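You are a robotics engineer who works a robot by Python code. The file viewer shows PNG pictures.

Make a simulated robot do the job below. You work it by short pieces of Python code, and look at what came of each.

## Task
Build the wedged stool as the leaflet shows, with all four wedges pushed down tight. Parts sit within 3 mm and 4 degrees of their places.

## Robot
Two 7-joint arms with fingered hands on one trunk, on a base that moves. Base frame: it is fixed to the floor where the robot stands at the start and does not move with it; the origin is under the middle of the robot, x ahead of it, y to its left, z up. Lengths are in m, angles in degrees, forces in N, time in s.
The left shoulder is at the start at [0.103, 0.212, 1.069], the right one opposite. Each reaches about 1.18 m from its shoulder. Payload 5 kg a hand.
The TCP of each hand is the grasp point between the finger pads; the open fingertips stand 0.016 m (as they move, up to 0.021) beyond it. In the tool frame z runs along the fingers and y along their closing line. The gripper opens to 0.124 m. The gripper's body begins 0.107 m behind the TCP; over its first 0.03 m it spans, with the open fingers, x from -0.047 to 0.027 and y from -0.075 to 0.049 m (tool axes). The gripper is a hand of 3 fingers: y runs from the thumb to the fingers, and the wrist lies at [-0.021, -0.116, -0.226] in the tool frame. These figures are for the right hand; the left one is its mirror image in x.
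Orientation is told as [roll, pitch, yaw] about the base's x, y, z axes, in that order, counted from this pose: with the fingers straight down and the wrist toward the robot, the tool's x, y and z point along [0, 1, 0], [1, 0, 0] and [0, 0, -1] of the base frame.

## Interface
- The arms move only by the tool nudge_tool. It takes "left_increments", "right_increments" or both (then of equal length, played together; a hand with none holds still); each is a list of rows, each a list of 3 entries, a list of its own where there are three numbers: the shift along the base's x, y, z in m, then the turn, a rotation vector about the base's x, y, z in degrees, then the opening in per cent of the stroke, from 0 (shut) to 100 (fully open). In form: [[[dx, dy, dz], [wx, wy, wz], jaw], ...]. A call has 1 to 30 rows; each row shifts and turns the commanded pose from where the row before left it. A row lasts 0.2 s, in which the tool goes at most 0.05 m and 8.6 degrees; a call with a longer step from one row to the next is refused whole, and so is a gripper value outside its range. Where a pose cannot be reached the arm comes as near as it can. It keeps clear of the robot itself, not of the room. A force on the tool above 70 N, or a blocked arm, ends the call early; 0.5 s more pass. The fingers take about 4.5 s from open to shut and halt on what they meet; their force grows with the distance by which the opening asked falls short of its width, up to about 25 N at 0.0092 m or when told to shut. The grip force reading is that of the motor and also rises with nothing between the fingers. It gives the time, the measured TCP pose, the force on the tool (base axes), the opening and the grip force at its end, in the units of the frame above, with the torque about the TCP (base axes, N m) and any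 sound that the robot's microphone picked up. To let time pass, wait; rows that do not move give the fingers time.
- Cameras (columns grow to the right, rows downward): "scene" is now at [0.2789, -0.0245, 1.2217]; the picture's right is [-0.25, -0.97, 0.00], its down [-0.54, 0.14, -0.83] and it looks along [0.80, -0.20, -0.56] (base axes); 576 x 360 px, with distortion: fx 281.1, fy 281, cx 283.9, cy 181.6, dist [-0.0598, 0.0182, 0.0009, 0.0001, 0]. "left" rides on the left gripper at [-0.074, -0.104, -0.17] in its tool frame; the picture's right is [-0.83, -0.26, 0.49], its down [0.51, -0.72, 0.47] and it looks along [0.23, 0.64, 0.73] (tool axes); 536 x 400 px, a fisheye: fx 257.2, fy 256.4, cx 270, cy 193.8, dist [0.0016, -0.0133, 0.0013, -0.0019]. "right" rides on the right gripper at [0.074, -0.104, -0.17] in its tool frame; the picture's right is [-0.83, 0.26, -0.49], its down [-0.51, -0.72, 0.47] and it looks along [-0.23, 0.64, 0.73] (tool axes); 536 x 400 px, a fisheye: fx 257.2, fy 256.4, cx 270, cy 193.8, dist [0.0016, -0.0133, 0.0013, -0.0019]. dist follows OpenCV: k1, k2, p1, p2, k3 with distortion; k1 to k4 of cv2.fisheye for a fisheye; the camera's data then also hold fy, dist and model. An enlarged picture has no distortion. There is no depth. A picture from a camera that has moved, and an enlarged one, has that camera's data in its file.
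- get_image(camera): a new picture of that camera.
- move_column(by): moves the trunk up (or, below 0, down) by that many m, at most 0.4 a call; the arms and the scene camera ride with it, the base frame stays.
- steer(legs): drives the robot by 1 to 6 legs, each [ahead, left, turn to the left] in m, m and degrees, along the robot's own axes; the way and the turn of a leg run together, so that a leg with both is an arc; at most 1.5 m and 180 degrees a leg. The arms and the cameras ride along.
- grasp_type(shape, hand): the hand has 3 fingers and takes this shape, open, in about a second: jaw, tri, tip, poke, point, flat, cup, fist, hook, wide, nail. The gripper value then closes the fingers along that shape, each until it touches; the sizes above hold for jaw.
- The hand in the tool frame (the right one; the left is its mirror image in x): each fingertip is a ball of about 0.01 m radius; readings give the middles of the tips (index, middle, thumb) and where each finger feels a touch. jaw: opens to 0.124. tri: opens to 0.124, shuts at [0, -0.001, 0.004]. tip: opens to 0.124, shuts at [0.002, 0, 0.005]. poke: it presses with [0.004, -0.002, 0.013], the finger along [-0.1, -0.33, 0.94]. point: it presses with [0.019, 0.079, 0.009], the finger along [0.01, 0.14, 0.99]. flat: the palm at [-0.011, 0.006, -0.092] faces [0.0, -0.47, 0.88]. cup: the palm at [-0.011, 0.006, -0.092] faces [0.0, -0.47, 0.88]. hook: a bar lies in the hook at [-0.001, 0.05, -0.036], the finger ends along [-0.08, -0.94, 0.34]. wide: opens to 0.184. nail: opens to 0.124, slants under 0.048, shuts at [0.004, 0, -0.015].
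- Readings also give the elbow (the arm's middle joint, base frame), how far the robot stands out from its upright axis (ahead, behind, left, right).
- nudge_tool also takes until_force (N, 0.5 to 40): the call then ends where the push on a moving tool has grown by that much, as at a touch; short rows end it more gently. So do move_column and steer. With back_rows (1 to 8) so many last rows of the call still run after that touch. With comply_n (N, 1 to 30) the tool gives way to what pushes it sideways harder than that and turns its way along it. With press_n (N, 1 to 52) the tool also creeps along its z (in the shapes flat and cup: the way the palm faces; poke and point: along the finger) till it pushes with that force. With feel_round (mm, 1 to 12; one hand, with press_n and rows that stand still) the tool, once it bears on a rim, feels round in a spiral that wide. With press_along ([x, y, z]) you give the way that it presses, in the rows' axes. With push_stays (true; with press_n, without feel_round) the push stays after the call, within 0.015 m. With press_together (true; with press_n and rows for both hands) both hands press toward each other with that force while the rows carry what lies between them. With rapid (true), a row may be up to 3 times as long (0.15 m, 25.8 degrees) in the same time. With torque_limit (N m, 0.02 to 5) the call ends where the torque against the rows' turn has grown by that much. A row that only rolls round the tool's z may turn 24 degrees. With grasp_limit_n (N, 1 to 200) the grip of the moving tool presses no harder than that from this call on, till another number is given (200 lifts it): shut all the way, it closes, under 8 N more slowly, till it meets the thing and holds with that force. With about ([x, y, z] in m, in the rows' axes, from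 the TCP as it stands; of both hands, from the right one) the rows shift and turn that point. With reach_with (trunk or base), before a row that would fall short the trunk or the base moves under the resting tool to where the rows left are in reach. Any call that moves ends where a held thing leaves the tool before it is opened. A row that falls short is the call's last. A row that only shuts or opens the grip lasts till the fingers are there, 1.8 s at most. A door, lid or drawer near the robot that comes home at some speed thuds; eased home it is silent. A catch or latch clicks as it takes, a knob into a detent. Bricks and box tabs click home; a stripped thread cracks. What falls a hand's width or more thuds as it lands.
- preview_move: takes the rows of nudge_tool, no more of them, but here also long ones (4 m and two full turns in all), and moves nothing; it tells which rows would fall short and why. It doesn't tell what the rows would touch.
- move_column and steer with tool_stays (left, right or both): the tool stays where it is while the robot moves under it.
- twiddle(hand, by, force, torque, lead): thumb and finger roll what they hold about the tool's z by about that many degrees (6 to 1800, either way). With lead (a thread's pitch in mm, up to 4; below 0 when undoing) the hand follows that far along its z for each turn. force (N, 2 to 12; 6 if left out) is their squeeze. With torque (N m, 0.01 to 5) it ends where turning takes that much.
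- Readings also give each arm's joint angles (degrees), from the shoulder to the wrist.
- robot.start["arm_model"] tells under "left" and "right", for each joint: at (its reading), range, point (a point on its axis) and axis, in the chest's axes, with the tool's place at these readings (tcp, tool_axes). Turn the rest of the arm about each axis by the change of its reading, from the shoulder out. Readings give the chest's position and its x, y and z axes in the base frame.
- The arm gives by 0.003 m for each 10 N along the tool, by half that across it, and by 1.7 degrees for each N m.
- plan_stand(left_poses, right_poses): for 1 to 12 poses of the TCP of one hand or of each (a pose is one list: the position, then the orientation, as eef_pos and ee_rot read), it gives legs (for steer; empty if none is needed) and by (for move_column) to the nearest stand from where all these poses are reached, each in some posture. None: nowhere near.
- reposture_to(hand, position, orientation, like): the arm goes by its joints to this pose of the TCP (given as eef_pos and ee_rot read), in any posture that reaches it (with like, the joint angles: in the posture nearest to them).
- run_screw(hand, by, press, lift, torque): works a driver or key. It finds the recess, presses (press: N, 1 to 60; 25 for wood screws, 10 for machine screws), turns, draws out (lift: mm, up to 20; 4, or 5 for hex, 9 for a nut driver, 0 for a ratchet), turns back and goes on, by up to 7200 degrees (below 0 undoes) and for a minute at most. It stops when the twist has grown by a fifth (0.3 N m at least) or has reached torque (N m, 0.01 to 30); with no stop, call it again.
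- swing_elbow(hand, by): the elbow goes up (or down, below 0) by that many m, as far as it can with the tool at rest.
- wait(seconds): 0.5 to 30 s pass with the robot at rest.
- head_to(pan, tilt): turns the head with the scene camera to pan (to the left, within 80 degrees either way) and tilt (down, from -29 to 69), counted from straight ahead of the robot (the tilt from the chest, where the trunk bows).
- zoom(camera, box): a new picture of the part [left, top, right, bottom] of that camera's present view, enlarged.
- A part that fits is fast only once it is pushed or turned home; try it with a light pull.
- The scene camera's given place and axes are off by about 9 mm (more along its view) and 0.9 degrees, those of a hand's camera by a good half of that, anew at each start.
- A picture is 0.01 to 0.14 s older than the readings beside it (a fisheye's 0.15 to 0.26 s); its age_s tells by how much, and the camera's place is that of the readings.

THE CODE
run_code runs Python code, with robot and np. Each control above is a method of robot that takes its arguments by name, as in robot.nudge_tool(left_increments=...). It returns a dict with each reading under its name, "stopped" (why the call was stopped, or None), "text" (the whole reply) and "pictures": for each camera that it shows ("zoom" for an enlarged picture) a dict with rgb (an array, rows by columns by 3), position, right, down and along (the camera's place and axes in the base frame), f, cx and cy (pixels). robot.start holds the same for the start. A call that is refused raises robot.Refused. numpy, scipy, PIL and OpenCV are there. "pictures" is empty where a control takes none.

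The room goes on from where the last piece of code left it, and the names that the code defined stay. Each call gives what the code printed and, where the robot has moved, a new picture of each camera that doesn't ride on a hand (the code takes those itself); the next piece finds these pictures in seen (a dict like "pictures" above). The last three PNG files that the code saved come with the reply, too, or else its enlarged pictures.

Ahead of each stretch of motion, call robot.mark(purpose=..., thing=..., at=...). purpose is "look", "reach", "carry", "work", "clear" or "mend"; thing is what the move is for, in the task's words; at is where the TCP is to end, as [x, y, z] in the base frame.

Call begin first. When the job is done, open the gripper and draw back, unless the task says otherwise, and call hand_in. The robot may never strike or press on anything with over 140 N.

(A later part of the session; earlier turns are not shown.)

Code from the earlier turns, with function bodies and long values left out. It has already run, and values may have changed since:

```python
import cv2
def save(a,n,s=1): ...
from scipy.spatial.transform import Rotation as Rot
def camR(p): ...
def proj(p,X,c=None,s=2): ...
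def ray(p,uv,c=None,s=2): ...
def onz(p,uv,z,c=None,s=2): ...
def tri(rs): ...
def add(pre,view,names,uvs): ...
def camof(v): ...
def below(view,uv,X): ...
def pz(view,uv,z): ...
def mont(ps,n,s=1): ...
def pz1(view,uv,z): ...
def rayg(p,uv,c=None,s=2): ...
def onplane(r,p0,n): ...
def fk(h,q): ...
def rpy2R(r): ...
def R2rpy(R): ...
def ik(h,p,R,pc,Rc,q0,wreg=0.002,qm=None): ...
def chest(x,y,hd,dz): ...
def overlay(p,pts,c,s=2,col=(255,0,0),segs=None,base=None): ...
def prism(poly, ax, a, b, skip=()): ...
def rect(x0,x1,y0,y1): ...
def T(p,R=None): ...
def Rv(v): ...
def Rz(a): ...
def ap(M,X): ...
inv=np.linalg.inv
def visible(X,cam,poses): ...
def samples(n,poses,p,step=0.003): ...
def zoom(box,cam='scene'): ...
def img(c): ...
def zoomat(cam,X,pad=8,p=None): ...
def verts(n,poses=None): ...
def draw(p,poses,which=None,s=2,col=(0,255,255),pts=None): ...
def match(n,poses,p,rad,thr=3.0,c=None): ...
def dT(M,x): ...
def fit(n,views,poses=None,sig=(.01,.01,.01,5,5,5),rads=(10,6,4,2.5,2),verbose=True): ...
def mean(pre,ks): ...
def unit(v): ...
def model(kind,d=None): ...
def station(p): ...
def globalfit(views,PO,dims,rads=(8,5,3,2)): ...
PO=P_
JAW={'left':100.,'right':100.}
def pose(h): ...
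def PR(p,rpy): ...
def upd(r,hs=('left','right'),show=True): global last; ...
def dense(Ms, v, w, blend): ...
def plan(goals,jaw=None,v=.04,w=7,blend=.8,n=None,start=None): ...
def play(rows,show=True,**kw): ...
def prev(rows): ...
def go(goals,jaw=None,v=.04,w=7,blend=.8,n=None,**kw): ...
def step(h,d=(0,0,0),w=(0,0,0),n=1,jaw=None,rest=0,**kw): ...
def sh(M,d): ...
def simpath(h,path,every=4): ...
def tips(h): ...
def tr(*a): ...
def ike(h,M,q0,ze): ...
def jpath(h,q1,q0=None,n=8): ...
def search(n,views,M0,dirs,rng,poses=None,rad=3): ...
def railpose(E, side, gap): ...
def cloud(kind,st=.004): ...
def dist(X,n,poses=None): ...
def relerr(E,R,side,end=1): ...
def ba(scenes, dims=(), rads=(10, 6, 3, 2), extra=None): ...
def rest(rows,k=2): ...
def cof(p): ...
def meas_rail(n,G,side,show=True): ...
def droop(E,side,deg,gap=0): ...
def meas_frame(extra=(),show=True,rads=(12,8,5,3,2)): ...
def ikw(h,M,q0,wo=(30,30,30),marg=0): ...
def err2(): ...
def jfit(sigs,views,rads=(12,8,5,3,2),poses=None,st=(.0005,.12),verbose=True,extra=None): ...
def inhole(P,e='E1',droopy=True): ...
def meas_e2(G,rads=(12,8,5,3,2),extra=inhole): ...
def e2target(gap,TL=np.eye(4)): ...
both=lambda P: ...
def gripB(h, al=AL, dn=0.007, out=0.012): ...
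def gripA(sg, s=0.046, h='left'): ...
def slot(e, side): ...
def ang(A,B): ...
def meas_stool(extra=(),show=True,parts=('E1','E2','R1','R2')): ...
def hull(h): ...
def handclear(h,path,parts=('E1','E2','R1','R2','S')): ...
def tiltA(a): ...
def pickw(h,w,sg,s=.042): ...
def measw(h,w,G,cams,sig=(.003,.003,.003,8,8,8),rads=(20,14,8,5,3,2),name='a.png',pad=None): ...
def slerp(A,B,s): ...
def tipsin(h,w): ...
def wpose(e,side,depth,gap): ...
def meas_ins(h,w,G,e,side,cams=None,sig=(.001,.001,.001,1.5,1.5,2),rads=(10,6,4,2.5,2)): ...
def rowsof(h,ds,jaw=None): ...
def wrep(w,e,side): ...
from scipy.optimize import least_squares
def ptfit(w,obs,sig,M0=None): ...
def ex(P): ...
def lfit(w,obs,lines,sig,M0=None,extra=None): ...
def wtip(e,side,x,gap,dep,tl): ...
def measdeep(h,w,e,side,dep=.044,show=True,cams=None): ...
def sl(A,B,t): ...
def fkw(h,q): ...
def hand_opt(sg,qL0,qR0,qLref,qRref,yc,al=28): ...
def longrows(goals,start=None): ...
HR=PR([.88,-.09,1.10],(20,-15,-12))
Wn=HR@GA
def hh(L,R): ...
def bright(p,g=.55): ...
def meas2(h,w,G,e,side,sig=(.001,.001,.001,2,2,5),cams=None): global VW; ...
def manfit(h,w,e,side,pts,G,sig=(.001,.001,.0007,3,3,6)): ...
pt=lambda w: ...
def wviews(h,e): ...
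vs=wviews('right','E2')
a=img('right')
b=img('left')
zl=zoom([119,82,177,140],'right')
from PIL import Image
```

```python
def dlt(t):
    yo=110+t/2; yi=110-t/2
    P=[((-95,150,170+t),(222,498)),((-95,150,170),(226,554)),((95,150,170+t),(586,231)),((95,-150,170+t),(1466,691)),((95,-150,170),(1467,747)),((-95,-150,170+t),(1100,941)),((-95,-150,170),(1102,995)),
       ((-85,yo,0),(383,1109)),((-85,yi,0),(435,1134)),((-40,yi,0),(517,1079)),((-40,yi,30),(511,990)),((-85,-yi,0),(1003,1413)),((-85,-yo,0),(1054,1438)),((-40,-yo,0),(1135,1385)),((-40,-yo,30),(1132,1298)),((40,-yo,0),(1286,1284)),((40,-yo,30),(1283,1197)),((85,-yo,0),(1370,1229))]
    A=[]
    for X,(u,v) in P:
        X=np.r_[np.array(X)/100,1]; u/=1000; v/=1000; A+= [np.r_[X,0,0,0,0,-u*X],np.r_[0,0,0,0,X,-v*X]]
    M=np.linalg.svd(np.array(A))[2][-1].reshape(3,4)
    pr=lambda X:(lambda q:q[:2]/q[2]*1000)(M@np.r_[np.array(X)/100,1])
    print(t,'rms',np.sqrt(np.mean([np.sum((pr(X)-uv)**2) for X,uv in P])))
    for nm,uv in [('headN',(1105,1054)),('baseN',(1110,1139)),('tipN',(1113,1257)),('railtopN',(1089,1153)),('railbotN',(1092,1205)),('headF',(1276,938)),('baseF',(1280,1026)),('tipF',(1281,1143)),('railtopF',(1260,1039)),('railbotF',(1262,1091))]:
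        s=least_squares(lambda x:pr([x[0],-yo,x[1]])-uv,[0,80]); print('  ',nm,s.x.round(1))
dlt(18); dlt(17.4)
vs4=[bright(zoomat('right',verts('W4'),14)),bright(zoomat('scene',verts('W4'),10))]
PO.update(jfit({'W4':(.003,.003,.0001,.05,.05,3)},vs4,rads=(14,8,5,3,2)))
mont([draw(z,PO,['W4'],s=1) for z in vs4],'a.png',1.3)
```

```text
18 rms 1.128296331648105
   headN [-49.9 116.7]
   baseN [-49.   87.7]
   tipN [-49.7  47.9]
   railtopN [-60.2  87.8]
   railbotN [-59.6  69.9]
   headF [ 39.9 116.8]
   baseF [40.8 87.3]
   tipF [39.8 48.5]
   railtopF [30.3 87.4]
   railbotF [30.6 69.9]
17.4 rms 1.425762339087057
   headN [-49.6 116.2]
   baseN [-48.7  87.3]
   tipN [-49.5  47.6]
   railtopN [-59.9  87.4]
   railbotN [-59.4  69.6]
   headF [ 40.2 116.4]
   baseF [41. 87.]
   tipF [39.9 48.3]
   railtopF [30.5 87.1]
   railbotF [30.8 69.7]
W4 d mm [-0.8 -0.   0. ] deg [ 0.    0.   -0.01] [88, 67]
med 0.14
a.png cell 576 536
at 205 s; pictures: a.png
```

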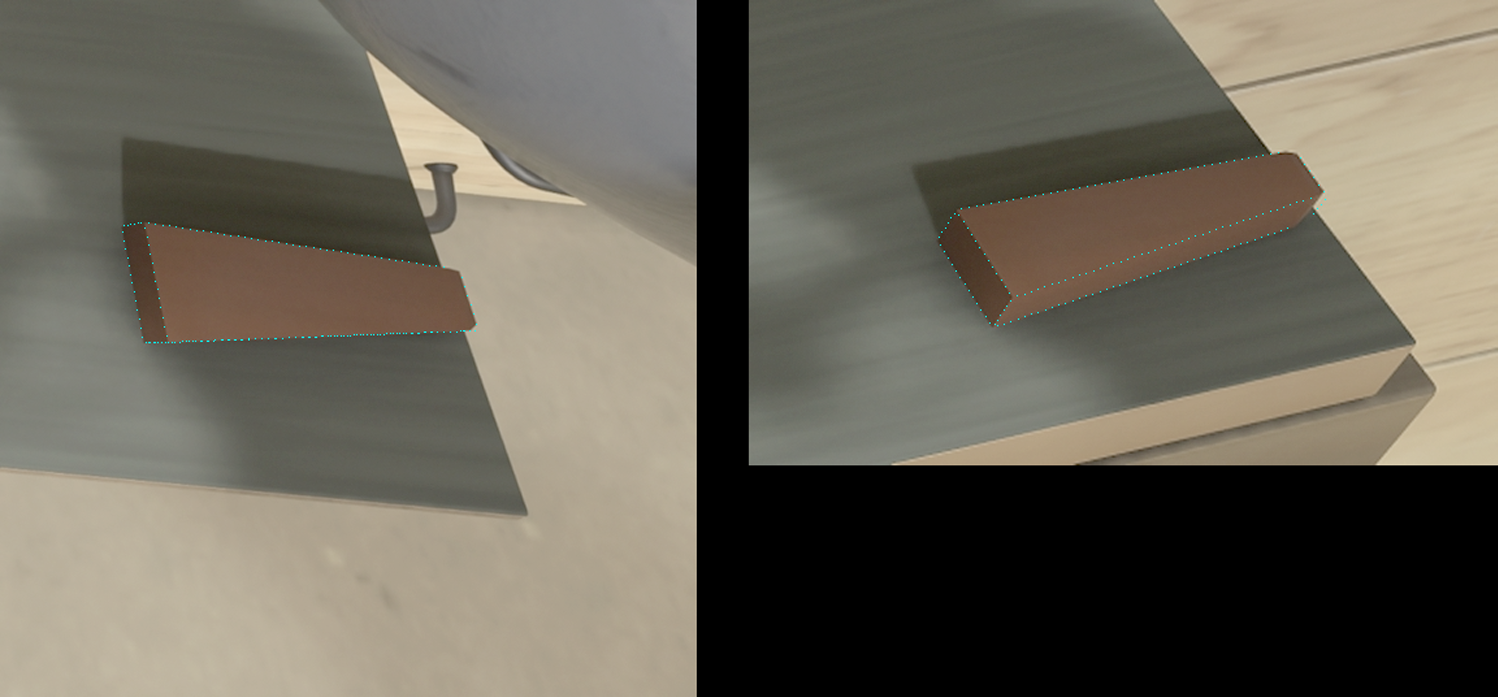

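```python
HP4=PO['W4']@gripA(1,s=.044,h='right'); R0=pose('right')
Hv=sh(HP4,[0,.01,.10])
rows,path=plan({'right':[T([.795,-.50,1.015],sl(R0,Hv,.2)),Hv]},v=.04)
print(HP4[:3,3],len(rows['right']),handclear('right',path['right'])); t=prev(rows); simpath('right',path['right']+[HP4],3)
prev(longrows({'right':[Hv,HP4,sh(HP4,[0,.02,.15]),T([.80,-.5,1.14],sl(HP4,HR,.3)),T([.86,-.25,1.14],sl(HP4,HR,.7)),HR]}))
```

```text
[ 0.7506 -0.6645  0.863 ] 8 [0.014 0.027 0.052 0.07  0.093 0.121 0.145 0.163 0.172]
preview: every row is in reach
right fingertips at the last pose, as now bent (base frame): [[0.756, -0.649, 0.956], [0.748, -0.667, 1.019], [0.74, -0.656, 0.958]]
0 [  84.   85.  -86.  130. -133.   41.  -98.] 0.0 elbow [ 0.38 -0.87  1.31] wrist [ 0.67 -0.55  1.21]
3 [  85.   91.  -86.  128. -125.   40. -115.] 0.0 elbow [ 0.34 -0.88  1.33] wrist [ 0.67 -0.6   1.22]
6 [  82.   98.  -87.  125. -124.   38. -134.] 0.0 elbow [ 0.29 -0.88  1.35] wrist [ 0.65 -0.67  1.2 ]
9 [  76.   94.  -95.  117. -140.   28. -128.] 0.0 elbow [ 0.31 -0.88  1.33] wrist [ 0.64 -0.7   1.09]
preview: every row is in reach
right fingertips at the last pose, as now bent (base frame): [[0.888, -0.085, 1.097], [0.857, -0.117, 1.146], [0.871, -0.087, 1.093]]
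at 205 s; pictures: scene
```

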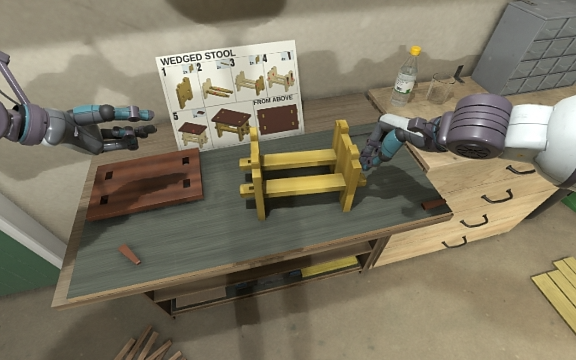

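```python
robot.mark(purpose='reach',thing='wedge',at=[float(x) for x in HP4[:3,3]])
r=play(rows,show=False)
r=robot.grasp_type(shape='nail',hand='right'); JAW['right']=100; upd(r,('right',),False)
rows,path=plan({'right':sh(HP4,[0,0,.04])},jaw={'right':20},n=7)
r=play(rest(rows,2))
vs4=[bright(zoomat('right',verts('W4'),25)),bright(zoomat('scene',verts('W4'),14))]
PO.update(jfit({'W4':(.003,.003,.0001,.05,.05,3)},vs4,rads=(14,8,5,3,2))); print(tipsin('right','W4'))
a=img('right')
mont([draw(z,PO,['W4'],s=1,pts=tips('right')) for z in vs4]+[a],'a.png',1.3)
```

```text
time_s: 210.9 | right_eef_pos: [0.7467, -0.6642, 0.9022] | right_ee_rot: [0.3, 0.1, 7.9] | right_contact_force: [-0.1, 0.0, 0.0] | right_mean force: [0.08, -0.04, 0.02] | right_moment: [0.01, 0.03, 0.0] | right_finger_gap: 0.026 | right_gripper_force: 0.0 | right_fingertips: [[0.0048, 0.0218, -0.0144], [-0.0127, -0.004, -0.0568], [0.0035, -0.0238, -0.0171]] | right_joint angles: [77.0, 96.9, -91.8, 120.1, -133.1, 30.6, -133.5] | right_elbow: [0.2923, -0.8822, 1.3437] | right joints allow a turn about the tool's z of: [330.0, -10.0]
W4 d mm [-0.6 -0.1 -0. ] deg [-0.    0.   -0.02] [71, 87]
med 0.13
[[-41.6 -11.5 -41.1]
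 [-44.4  33.8 -45.6]]
a.png cell 576 536
at 211 s; pictures: scene, a.png
```

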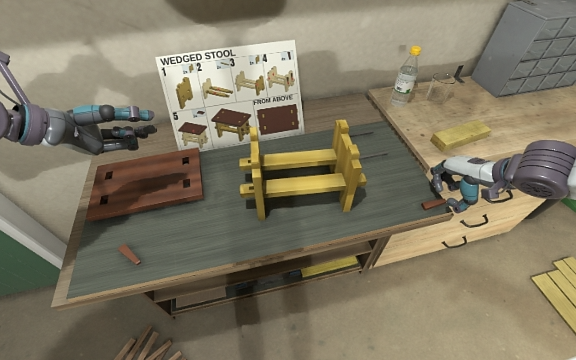

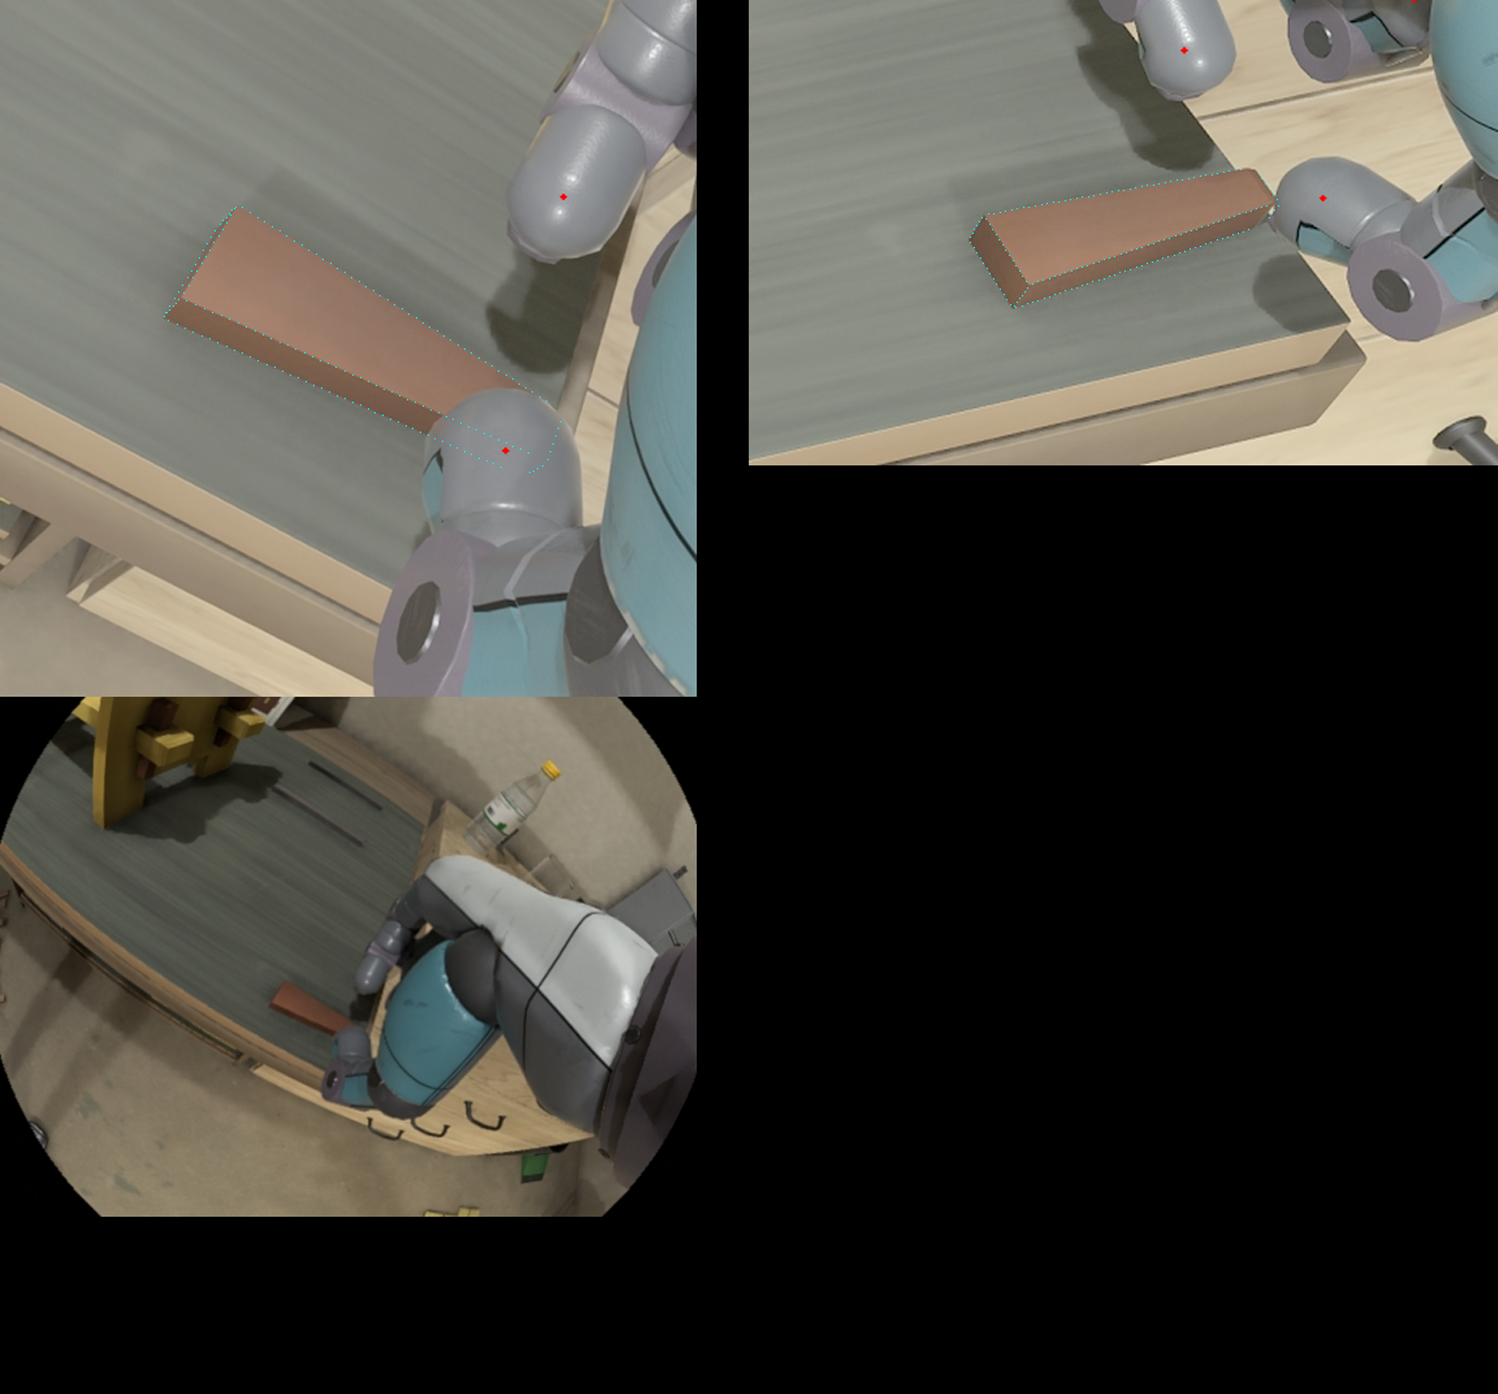

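```python
ps=img('scene')
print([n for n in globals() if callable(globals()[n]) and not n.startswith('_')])
za=bright(zoom([85,0,160,75],'right'),.5); zb=bright(zoom([150,0,215,65],'right'),.5); zc=bright(zoom([60,0,220,110],'right'),.6)
vs=[za,zb,zc,zoomat('scene',verts('E2'),14)]
PO.update(jfit({'E2':(.001,.001,.0002,.3,.05,.3),'R1':(.001,.001,.0005,.3,.3,.3),'R2':(.001,.001,.0005,.3,.3,.3),'W2':(.0005,.0003,.003,.3,1,2),'W3':(.0005,.0003,.003,.3,1,2)},vs,rads=(12,8,5,3,2),st=(.001,.2)))
wrep('W2','E2',-1); wrep('W3','E2',1)
zs=zoom([400,140,480,220],'scene')
mont([draw(z,PO,['E2','R1','R2','W2','W3'],s=1) for z in (za,zb,vs[3])]+[draw(zs,PO,['W4'],s=1,pts=np.array([[x,-.70,.87] for x in (.75,.8,.85,.9)]))],'a.png',1.4)
```

```text
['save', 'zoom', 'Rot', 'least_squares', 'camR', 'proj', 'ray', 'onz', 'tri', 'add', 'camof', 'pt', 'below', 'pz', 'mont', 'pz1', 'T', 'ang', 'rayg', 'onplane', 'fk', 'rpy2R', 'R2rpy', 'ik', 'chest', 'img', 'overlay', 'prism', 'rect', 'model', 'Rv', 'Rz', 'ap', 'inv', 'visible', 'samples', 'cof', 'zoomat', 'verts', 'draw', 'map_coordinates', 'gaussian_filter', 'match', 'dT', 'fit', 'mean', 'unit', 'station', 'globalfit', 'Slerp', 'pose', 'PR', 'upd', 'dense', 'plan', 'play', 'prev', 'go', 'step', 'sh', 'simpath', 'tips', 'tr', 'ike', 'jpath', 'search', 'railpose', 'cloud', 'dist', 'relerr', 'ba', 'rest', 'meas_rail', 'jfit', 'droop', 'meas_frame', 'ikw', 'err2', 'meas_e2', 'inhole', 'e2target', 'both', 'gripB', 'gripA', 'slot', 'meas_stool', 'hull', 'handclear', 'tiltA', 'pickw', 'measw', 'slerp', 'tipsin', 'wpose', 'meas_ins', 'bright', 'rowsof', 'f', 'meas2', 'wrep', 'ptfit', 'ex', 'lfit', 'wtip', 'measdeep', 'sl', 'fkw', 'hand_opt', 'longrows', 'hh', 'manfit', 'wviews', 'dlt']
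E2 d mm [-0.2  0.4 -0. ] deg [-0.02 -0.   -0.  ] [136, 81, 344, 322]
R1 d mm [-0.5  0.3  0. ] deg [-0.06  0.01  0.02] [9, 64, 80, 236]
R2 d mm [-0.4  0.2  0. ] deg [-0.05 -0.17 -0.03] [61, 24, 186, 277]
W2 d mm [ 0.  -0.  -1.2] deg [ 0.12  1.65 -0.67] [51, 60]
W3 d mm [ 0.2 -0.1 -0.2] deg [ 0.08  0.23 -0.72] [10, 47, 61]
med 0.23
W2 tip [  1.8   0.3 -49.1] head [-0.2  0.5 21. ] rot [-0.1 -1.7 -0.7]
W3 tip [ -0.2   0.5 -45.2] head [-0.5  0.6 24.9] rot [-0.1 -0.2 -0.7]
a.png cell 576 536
at 211 s; pictures: a.png
```

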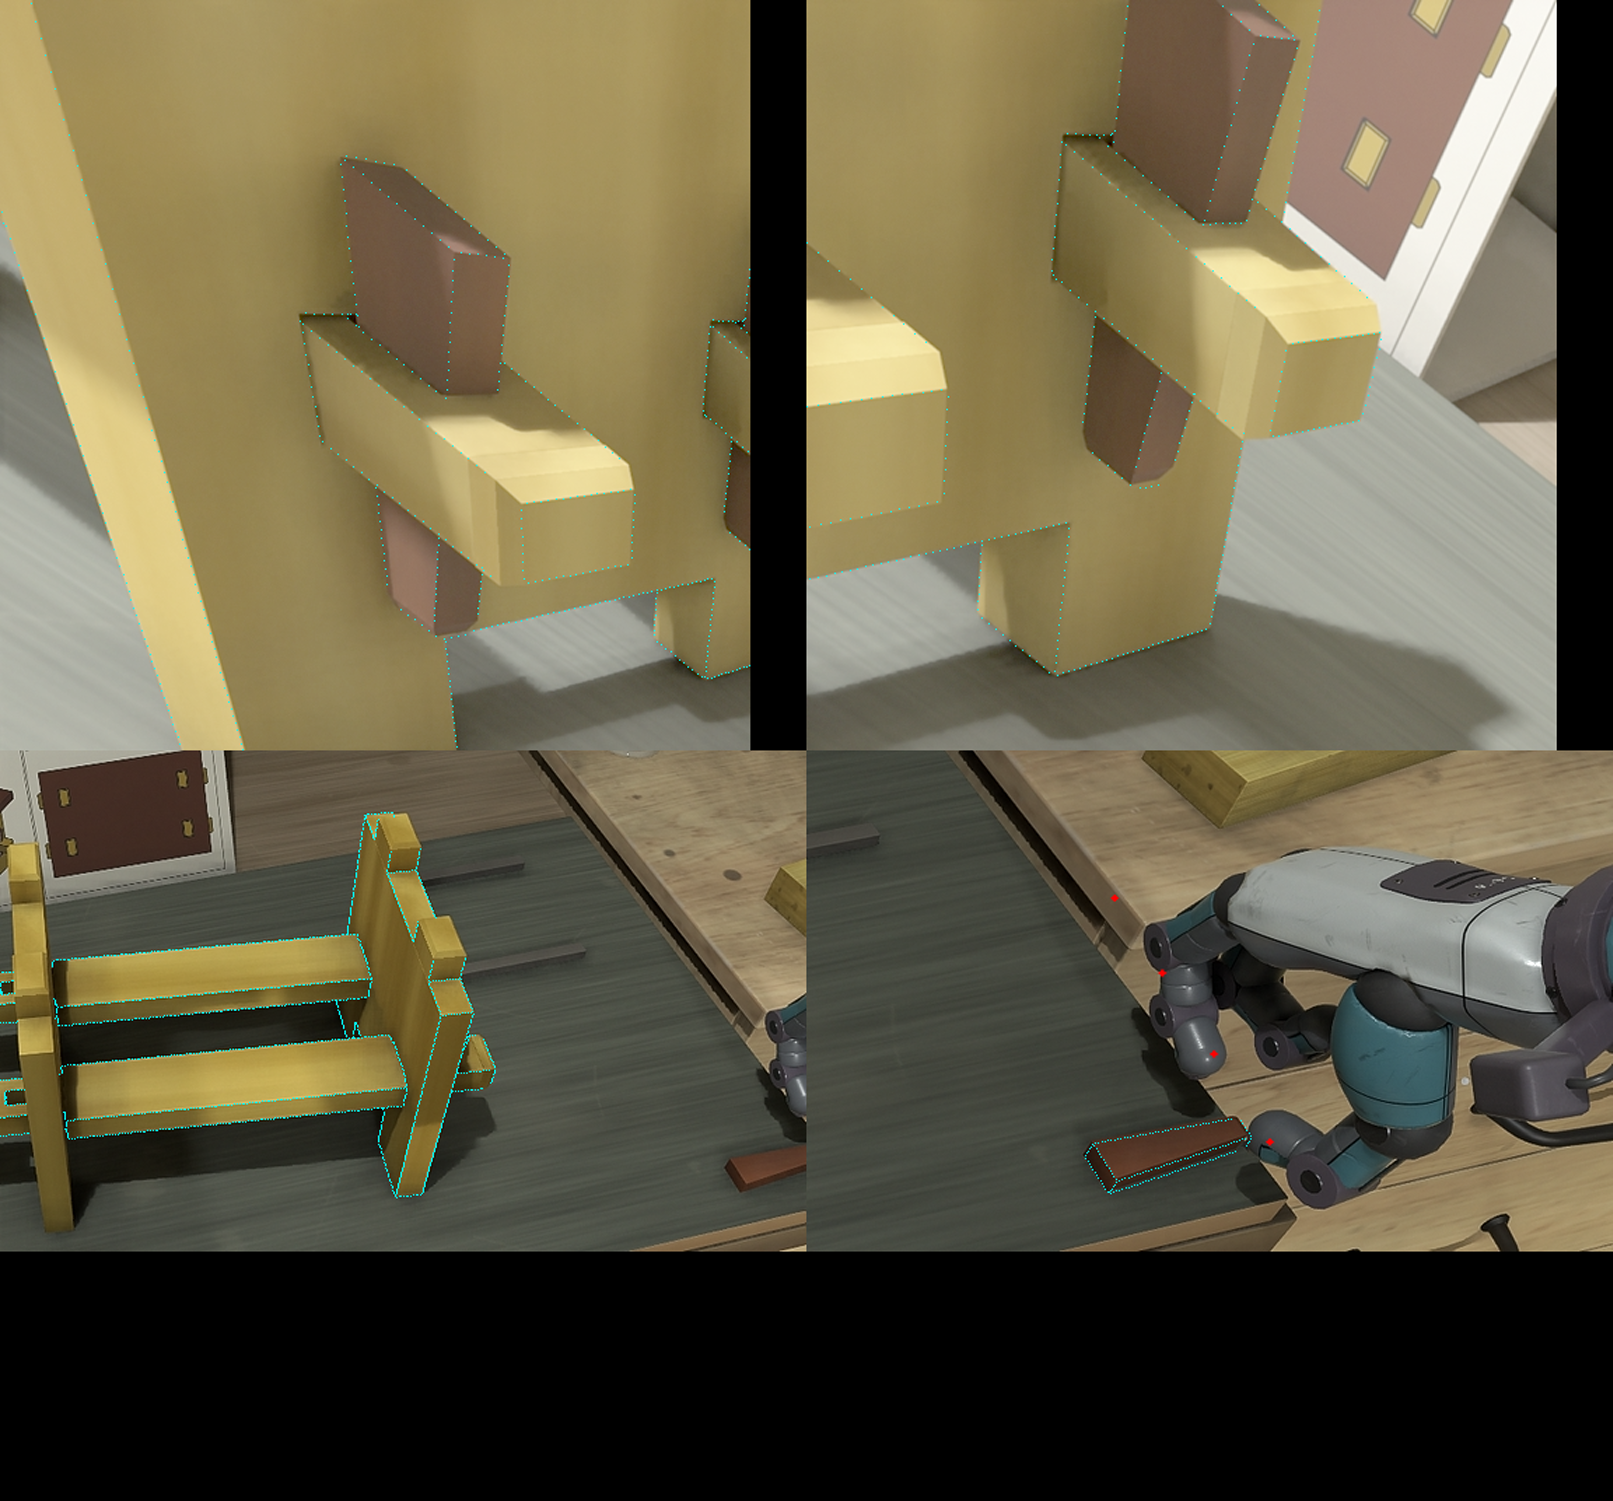

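```python
G=pickw('right','W4',1,s=.044)
GW,vs=measw('right','W4',G,['right','scene'],sig=(.003,.003,.003,8,8,10),rads=(30,20,14,8,5,3,2)); print(tipsin('right','W4'))
```

```text
time_s: 213.4 | right_eef_pos: [0.7526, -0.6664, 0.8652] | right_ee_rot: [0.5, 0.0, 7.8] | right_contact_force: [0.4, -1.2, 4.3] | right_mean force: [0.07, -0.22, 1.11] | right_moment: [0.06, -0.06, -0.04] | right_finger_gap: 0.0258 | right_gripper_force: 0.0 | right_fingertips: [[0.0048, 0.0216, -0.015], [-0.0127, -0.004, -0.0568], [0.0024, -0.024, -0.0165]] | right_touch: [[0.0106, 0.0167, -0.0042], -, [-0.0003, -0.0186, -0.0054]] | right_joint angles: [75.0, 94.0, -93.9, 117.0, -139.3, 27.8, -128.2] | right_elbow: [0.3148, -0.8825, 1.3316] | right joints allow a turn about the tool's z of: [330.0, 0.0]
time_s: 215.1 | right_eef_pos: [0.7514, -0.6647, 0.8659] | right_ee_rot: [0.4, -0.1, 7.9] | right_contact_force: [0.0, -0.1, 0.3] | right_mean force: [0.56, -0.18, 1.67] | right_moment: [-0.01, 0.02, 0.02] | right_finger_gap: 0.0093 | right_gripper_force: 4.9 | right_fingertips: [[0.0054, 0.0135, -0.0152], [-0.0133, -0.0054, -0.0652], [0.0031, -0.0176, -0.0165]] | right_touch: [[0.007, 0.0069, -0.0135], -, [0.0043, -0.0079, -0.0165]] | right_joint angles: [75.0, 94.1, -93.8, 117.1, -139.3, 27.9, -128.2] | right_elbow: [0.3148, -0.8825, 1.3316] | right joints allow a turn about the tool's z of: [330.0, 0.0]
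time_s: 216.3 | right_eef_pos: [0.7516, -0.6649, 0.8888] | right_ee_rot: [0.3, -0.1, 7.9] | right_contact_force: [-0.1, 0.2, 0.2] | right_mean force: [0.23, 0.04, 0.28] | right_moment: [-0.03, -0.01, -0.01] | right_finger_gap: 0.0089 | right_gripper_force: 5.4 | right_fingertips: [[0.0054, 0.0135, -0.0152], [-0.0129, -0.0046, -0.0687], [0.0031, -0.0175, -0.0162]] | right_touch: [[0.0062, 0.0048, -0.0151], -, [0.0042, -0.0081, -0.0151]] | right_joint angles: [75.4, 95.6, -91.5, 118.7, -134.9, 29.6, -132.0] | right_elbow: [0.3041, -0.8815, 1.3417] | right joints allow a turn about the tool's z of: [330.0, -10.0]
W4 d mm [-3.4  0.5  1.7] deg [-0.78  1.4   2.43] [65, 71]
med 0.16
a.png cell 576 536
[[-0.0177  0.0283  0.9994  0.0487]
 [-0.0276 -0.9992  0.0278  0.0054]
 [ 0.9995 -0.0271  0.0185 -0.0104]]
[[ -4.2  -9.2 -43.2]
 [ -4.3  21.7 -46.3]]
at 216 s; pictures: scene, a.png
```

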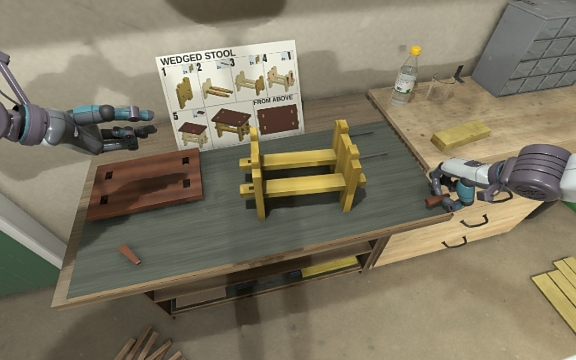

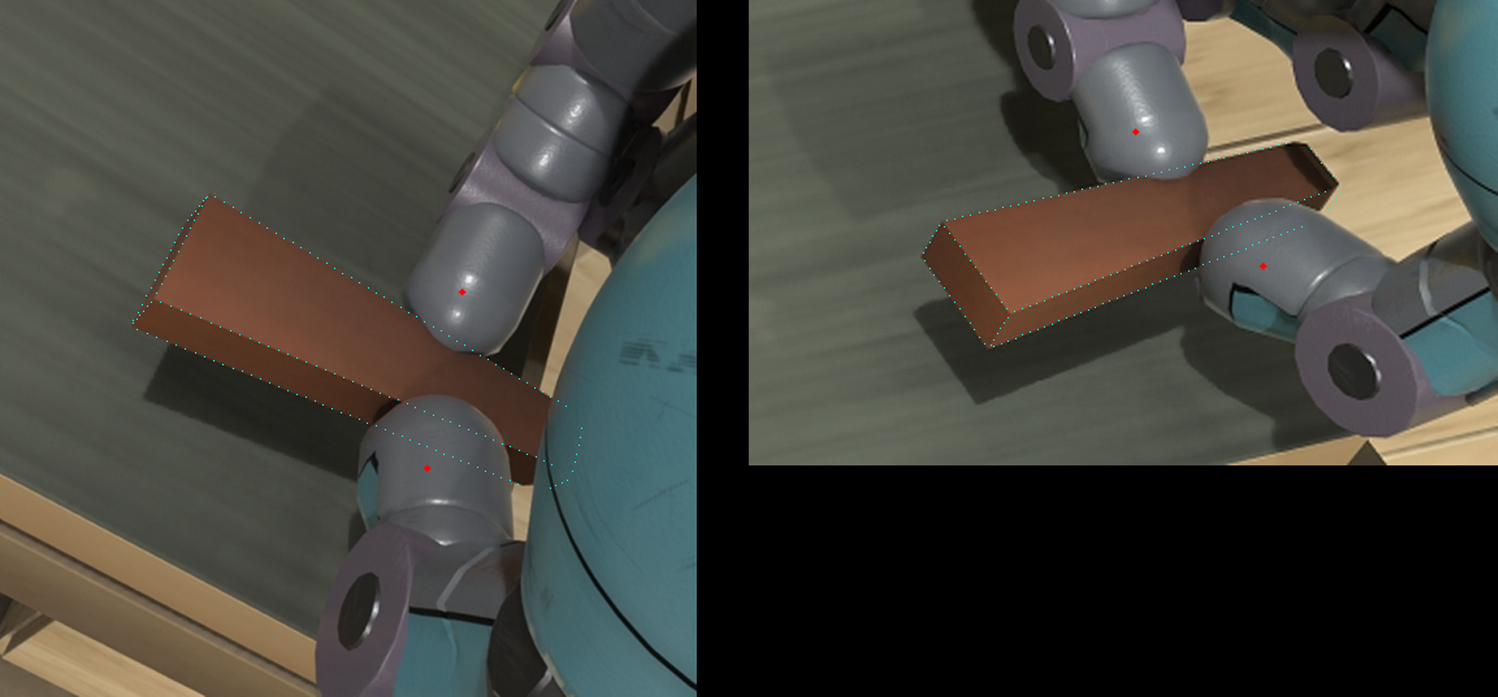

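```python
HR=Wn@inv(GW); R0=pose('right')
rows,path=plan({'right':[T([.77,-.62,1.06],sl(R0,HR,.1)),T([.82,-.45,1.135],sl(R0,HR,.4)),T([.865,-.22,1.125],sl(R0,HR,.8)),HR]},v=.042,w=7)
print(len(rows['right']),handclear('right',path['right']),[hh(pose('left'),b) for b in path['right'][-4:]]); t=prev(rows)
if 'every row' in t and handclear('right',path['right']).min()>.03:
    robot.mark(purpose='carry',thing='wedge',at=[float(x) for x in HR[:3,3]])
    r=play(rest(rows,2))
    GW,vs=measw('right','W4',GW,['left','right','scene']); print(tipsin('right','W4'))
```

```text
20 [0.18  0.176 0.169 0.164 0.168 0.18  0.159 0.132 0.105 0.082 0.072 0.066 0.07  0.092 0.108 0.078 0.057 0.049 0.061 0.079 0.085] [0.16, 0.119, 0.093, 0.08]
preview: every row is in reach
right fingertips at the last pose, as now bent (base frame): [[0.891, -0.092, 1.12], [0.854, -0.121, 1.156], [0.862, -0.088, 1.112]]
time_s: 220.8 | right_eef_pos: [0.8847, -0.0895, 1.1032] | right_ee_rot: [21.4, -15.3, -15.1] | right_contact_force: [1.9, 0.2, -0.8] | right_mean force: [-0.1, 0.23, 0.19] | right_moment: [0.02, 0.02, -0.02] | right_finger_gap: 0.0089 | right_gripper_force: 4.8 | right_fingertips: [[0.0054, 0.0135, -0.0152], [-0.0129, -0.0046, -0.0687], [0.0031, -0.0175, -0.0162]] | right_touch: [[0.0056, 0.005, -0.0153], -, [0.0037, -0.0075, -0.0161]] | right_joint angles: [87.2, 32.3, -78.3, 121.5, -159.3, 92.8, -74.2] | right_elbow: [0.685, -0.5806, 1.2036] | right joints allow a turn about the tool's z of: [310.0, -90.0]
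W4 d mm [-0.2  1.3 -0.7] deg [ 2.89 -3.62  3.47] [56, 55, 11]
med 0.39
a.png cell 576 536
[[ 0.0603 -0.0285  0.9978  0.0496]
 [ 0.0008 -0.9996 -0.0286  0.0047]
 [ 0.9982  0.0025 -0.0603 -0.0095]]
[[ -8.3  -7.5 -44. ]
 [ -9.5  23.5 -45.4]]
at 221 s; pictures: scene, a.png
```

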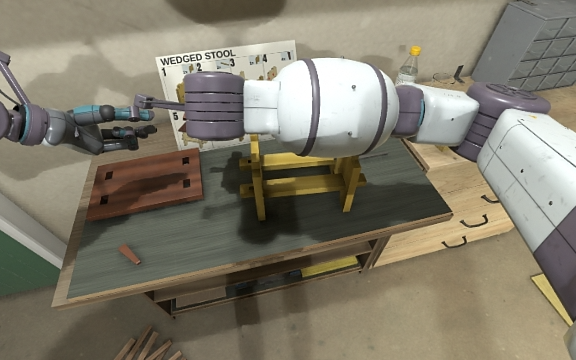

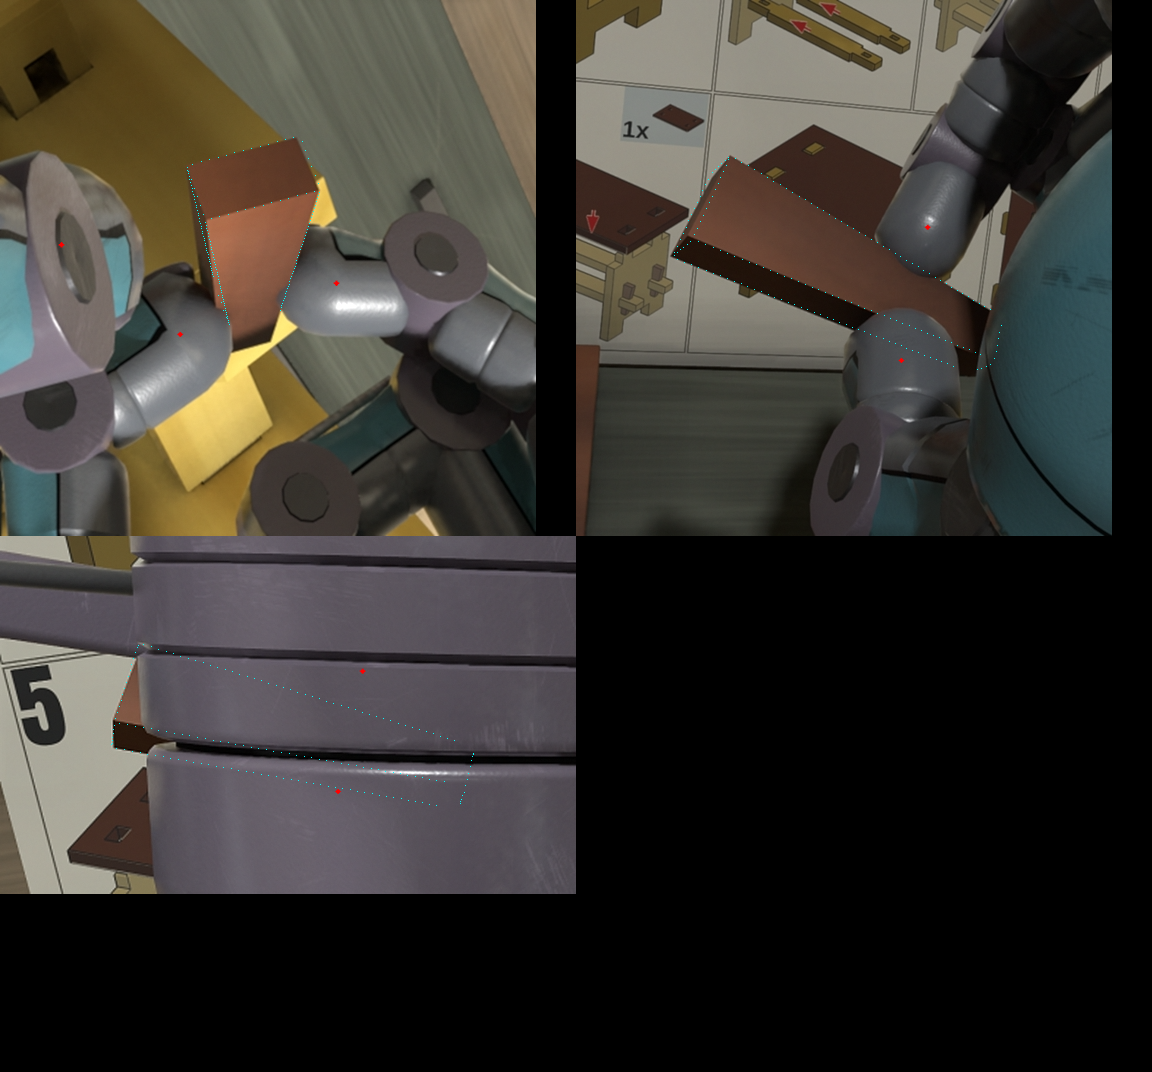

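```python
def fixR(M):
    M=np.array(M,float); return T(M[:3,3],Rot.from_matrix(M[:3,:3]).as_matrix())
GW=fixR([[-0.0177,0.0283,0.9994,0.0487],[-0.0276,-0.9992,0.0278,0.0054],[0.9995,-0.0271,0.0185,-0.0104]])
def meas_ho(w,GW,giver,taker):
    PO[w]=pose(giver)@GW; zg=zoomat(giver,verts(w),22)
    PO.update(jfit({w:(.001,.001,.001,2,2,2)},[zg],rads=(10,6,4,2.5,2),st=(.0001,.03))); dg=draw(zg,PO,[w],s=1); GW=inv(pose(giver))@PO[w]; print(tipsin(giver,w))
    zt=zoomat(taker,verts(w),30)
    PO.update(jfit({w:(.003,.003,.003,1,1,1)},[zt],rads=(20,14,10,6,4,2.5,2),st=(.0001,.03))); print(tipsin(taker,w))
    mont([dg,draw(zt,PO,[w],s=1,pts=np.r_[tips('left')[[0,2]],tips('right')[[0,2]]])],'a.png',1.4)
    return GW
GW=meas_ho('W4',GW,'right','left')
HB=PO['W4']@gripB('left',al=30,dn=.008,out=.0118)@T([0,.0007,0]); print(HB[:3,3],R2rpy(HB[:3,:3]),hh(HB,pose('right')))
rows,path=plan({'left':[HB@T([0,0,-.03]),HB]},jaw={'left':22},v=.025); t=prev(rows)
```

```text
W4 d mm [-0.9  1.3 -0.9] deg [-0.09 -0.49 -0.09] [62]
med 0.09
[[ -5.1 -10.6 -43.9]
 [ -5.5  20.4 -47. ]]
W4 d mm [ 1.1 -0.5  0.3] deg [ 0.16 -0.15  0.27] [71]
med 0.12
[[ 23.9  50.9  56.2]
 [-26.4  52.9  57.1]]
a.png cell 536 536
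[ 0.8782 -0.0479  1.1244] [-64.7161  65.1256  41.8944] 0.023
preview: every row is in reach
left fingertips at the last pose, as now bent (base frame): [[0.889, -0.045, 1.102], [0.848, 0.001, 1.135], [0.871, -0.058, 1.148]]
at 221 s; pictures: scene, a.png
```

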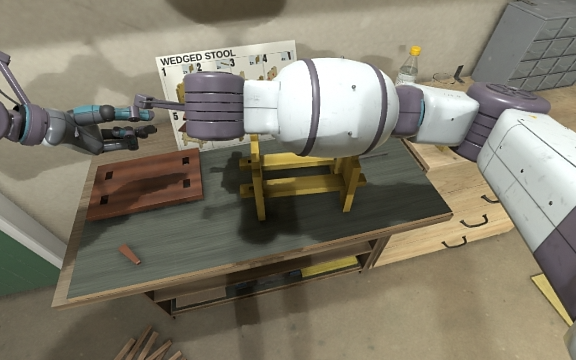

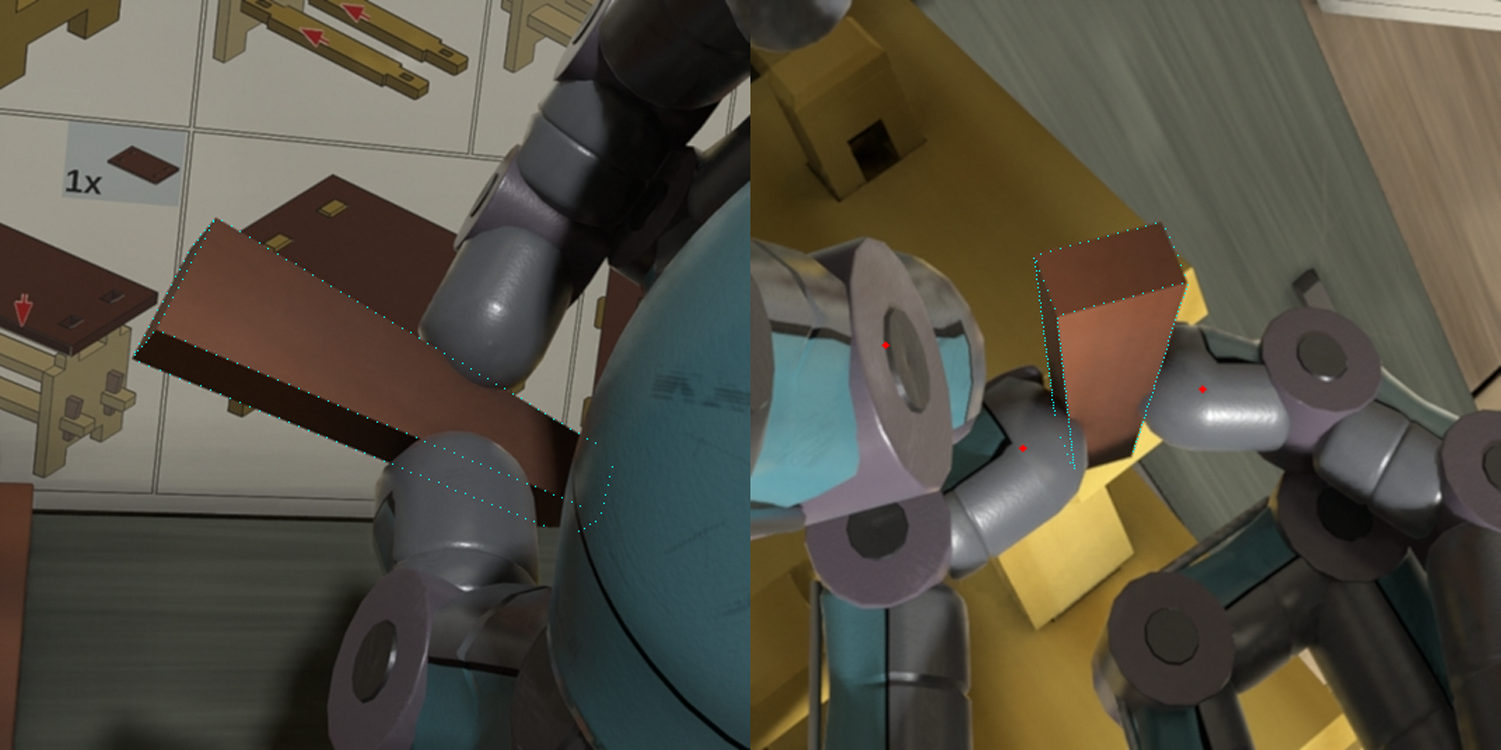

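```python
robot.mark(purpose='reach',thing='wedge',at=[float(x) for x in HB[:3,3]])
r=play(rest(rows,2),show=('left','right'))
GW=meas_ho('W4',GW,'right','left')
```

```text
time_s: 222.5 | left_eef_pos: [0.8782, -0.0487, 1.1241] | left_ee_rot: [-64.6, 65.4, 42.0] | left_contact_force: [-0.7, 0.2, 0.3] | left_mean force: [0.17, -0.11, -0.32] | left_moment: [0.0, 0.0, -0.04] | left_finger_gap: 0.0262 | left_gripper_force: 0.1 | left_fingertips: [[-0.002, 0.0233, 0.0061], [0.0118, -0.0054, -0.0563], [-0.0004, -0.025, 0.0043]] | left_joint angles: [68.7, 53.7, -52.4, 115.4, 78.6, -57.8, 141.1] | left_elbow: [0.4287, 0.4136, 1.1659] | right_eef_pos: [0.8847, -0.0897, 1.1034] | right_ee_rot: [21.6, -15.3, -15.0] | right_contact_force: [0.2, -0.7, 0.3] | right_mean force: [-0.23, 0.21, -0.08] | right_moment: [-0.01, 0.0, -0.01] | right_finger_gap: 0.0089 | right_gripper_force: 5.2 | right_fingertips: [[0.0054, 0.0135, -0.0152], [-0.0129, -0.0046, -0.0687], [0.0031, -0.0175, -0.0162]] | right_touch: [[0.0065, 0.005, -0.0146], -, [0.0045, -0.0081, -0.0148]] | right_joint angles: [87.2, 32.3, -78.3, 121.6, -159.3, 92.8, -74.2] | right_elbow: [0.685, -0.5806, 1.2036] | left joints allow a turn about the tool's z of: [360.0, -100.0]
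W4 d mm [-0.1  0.2 -0.1] deg [0.09 0.02 0.29] [33]
med 0.09
[[ -5.4 -10.6 -44. ]
 [ -5.7  20.4 -47.1]]
W4 d mm [ 3.3 -0.9  0.4] deg [ 0.16 -0.01  0.04] [41]
med 0.16
[[ 23.9  13.1 -10. ]
 [-24.4  15.4  -8.9]]
a.png cell 536 536
at 223 s; pictures: scene, a.png
```

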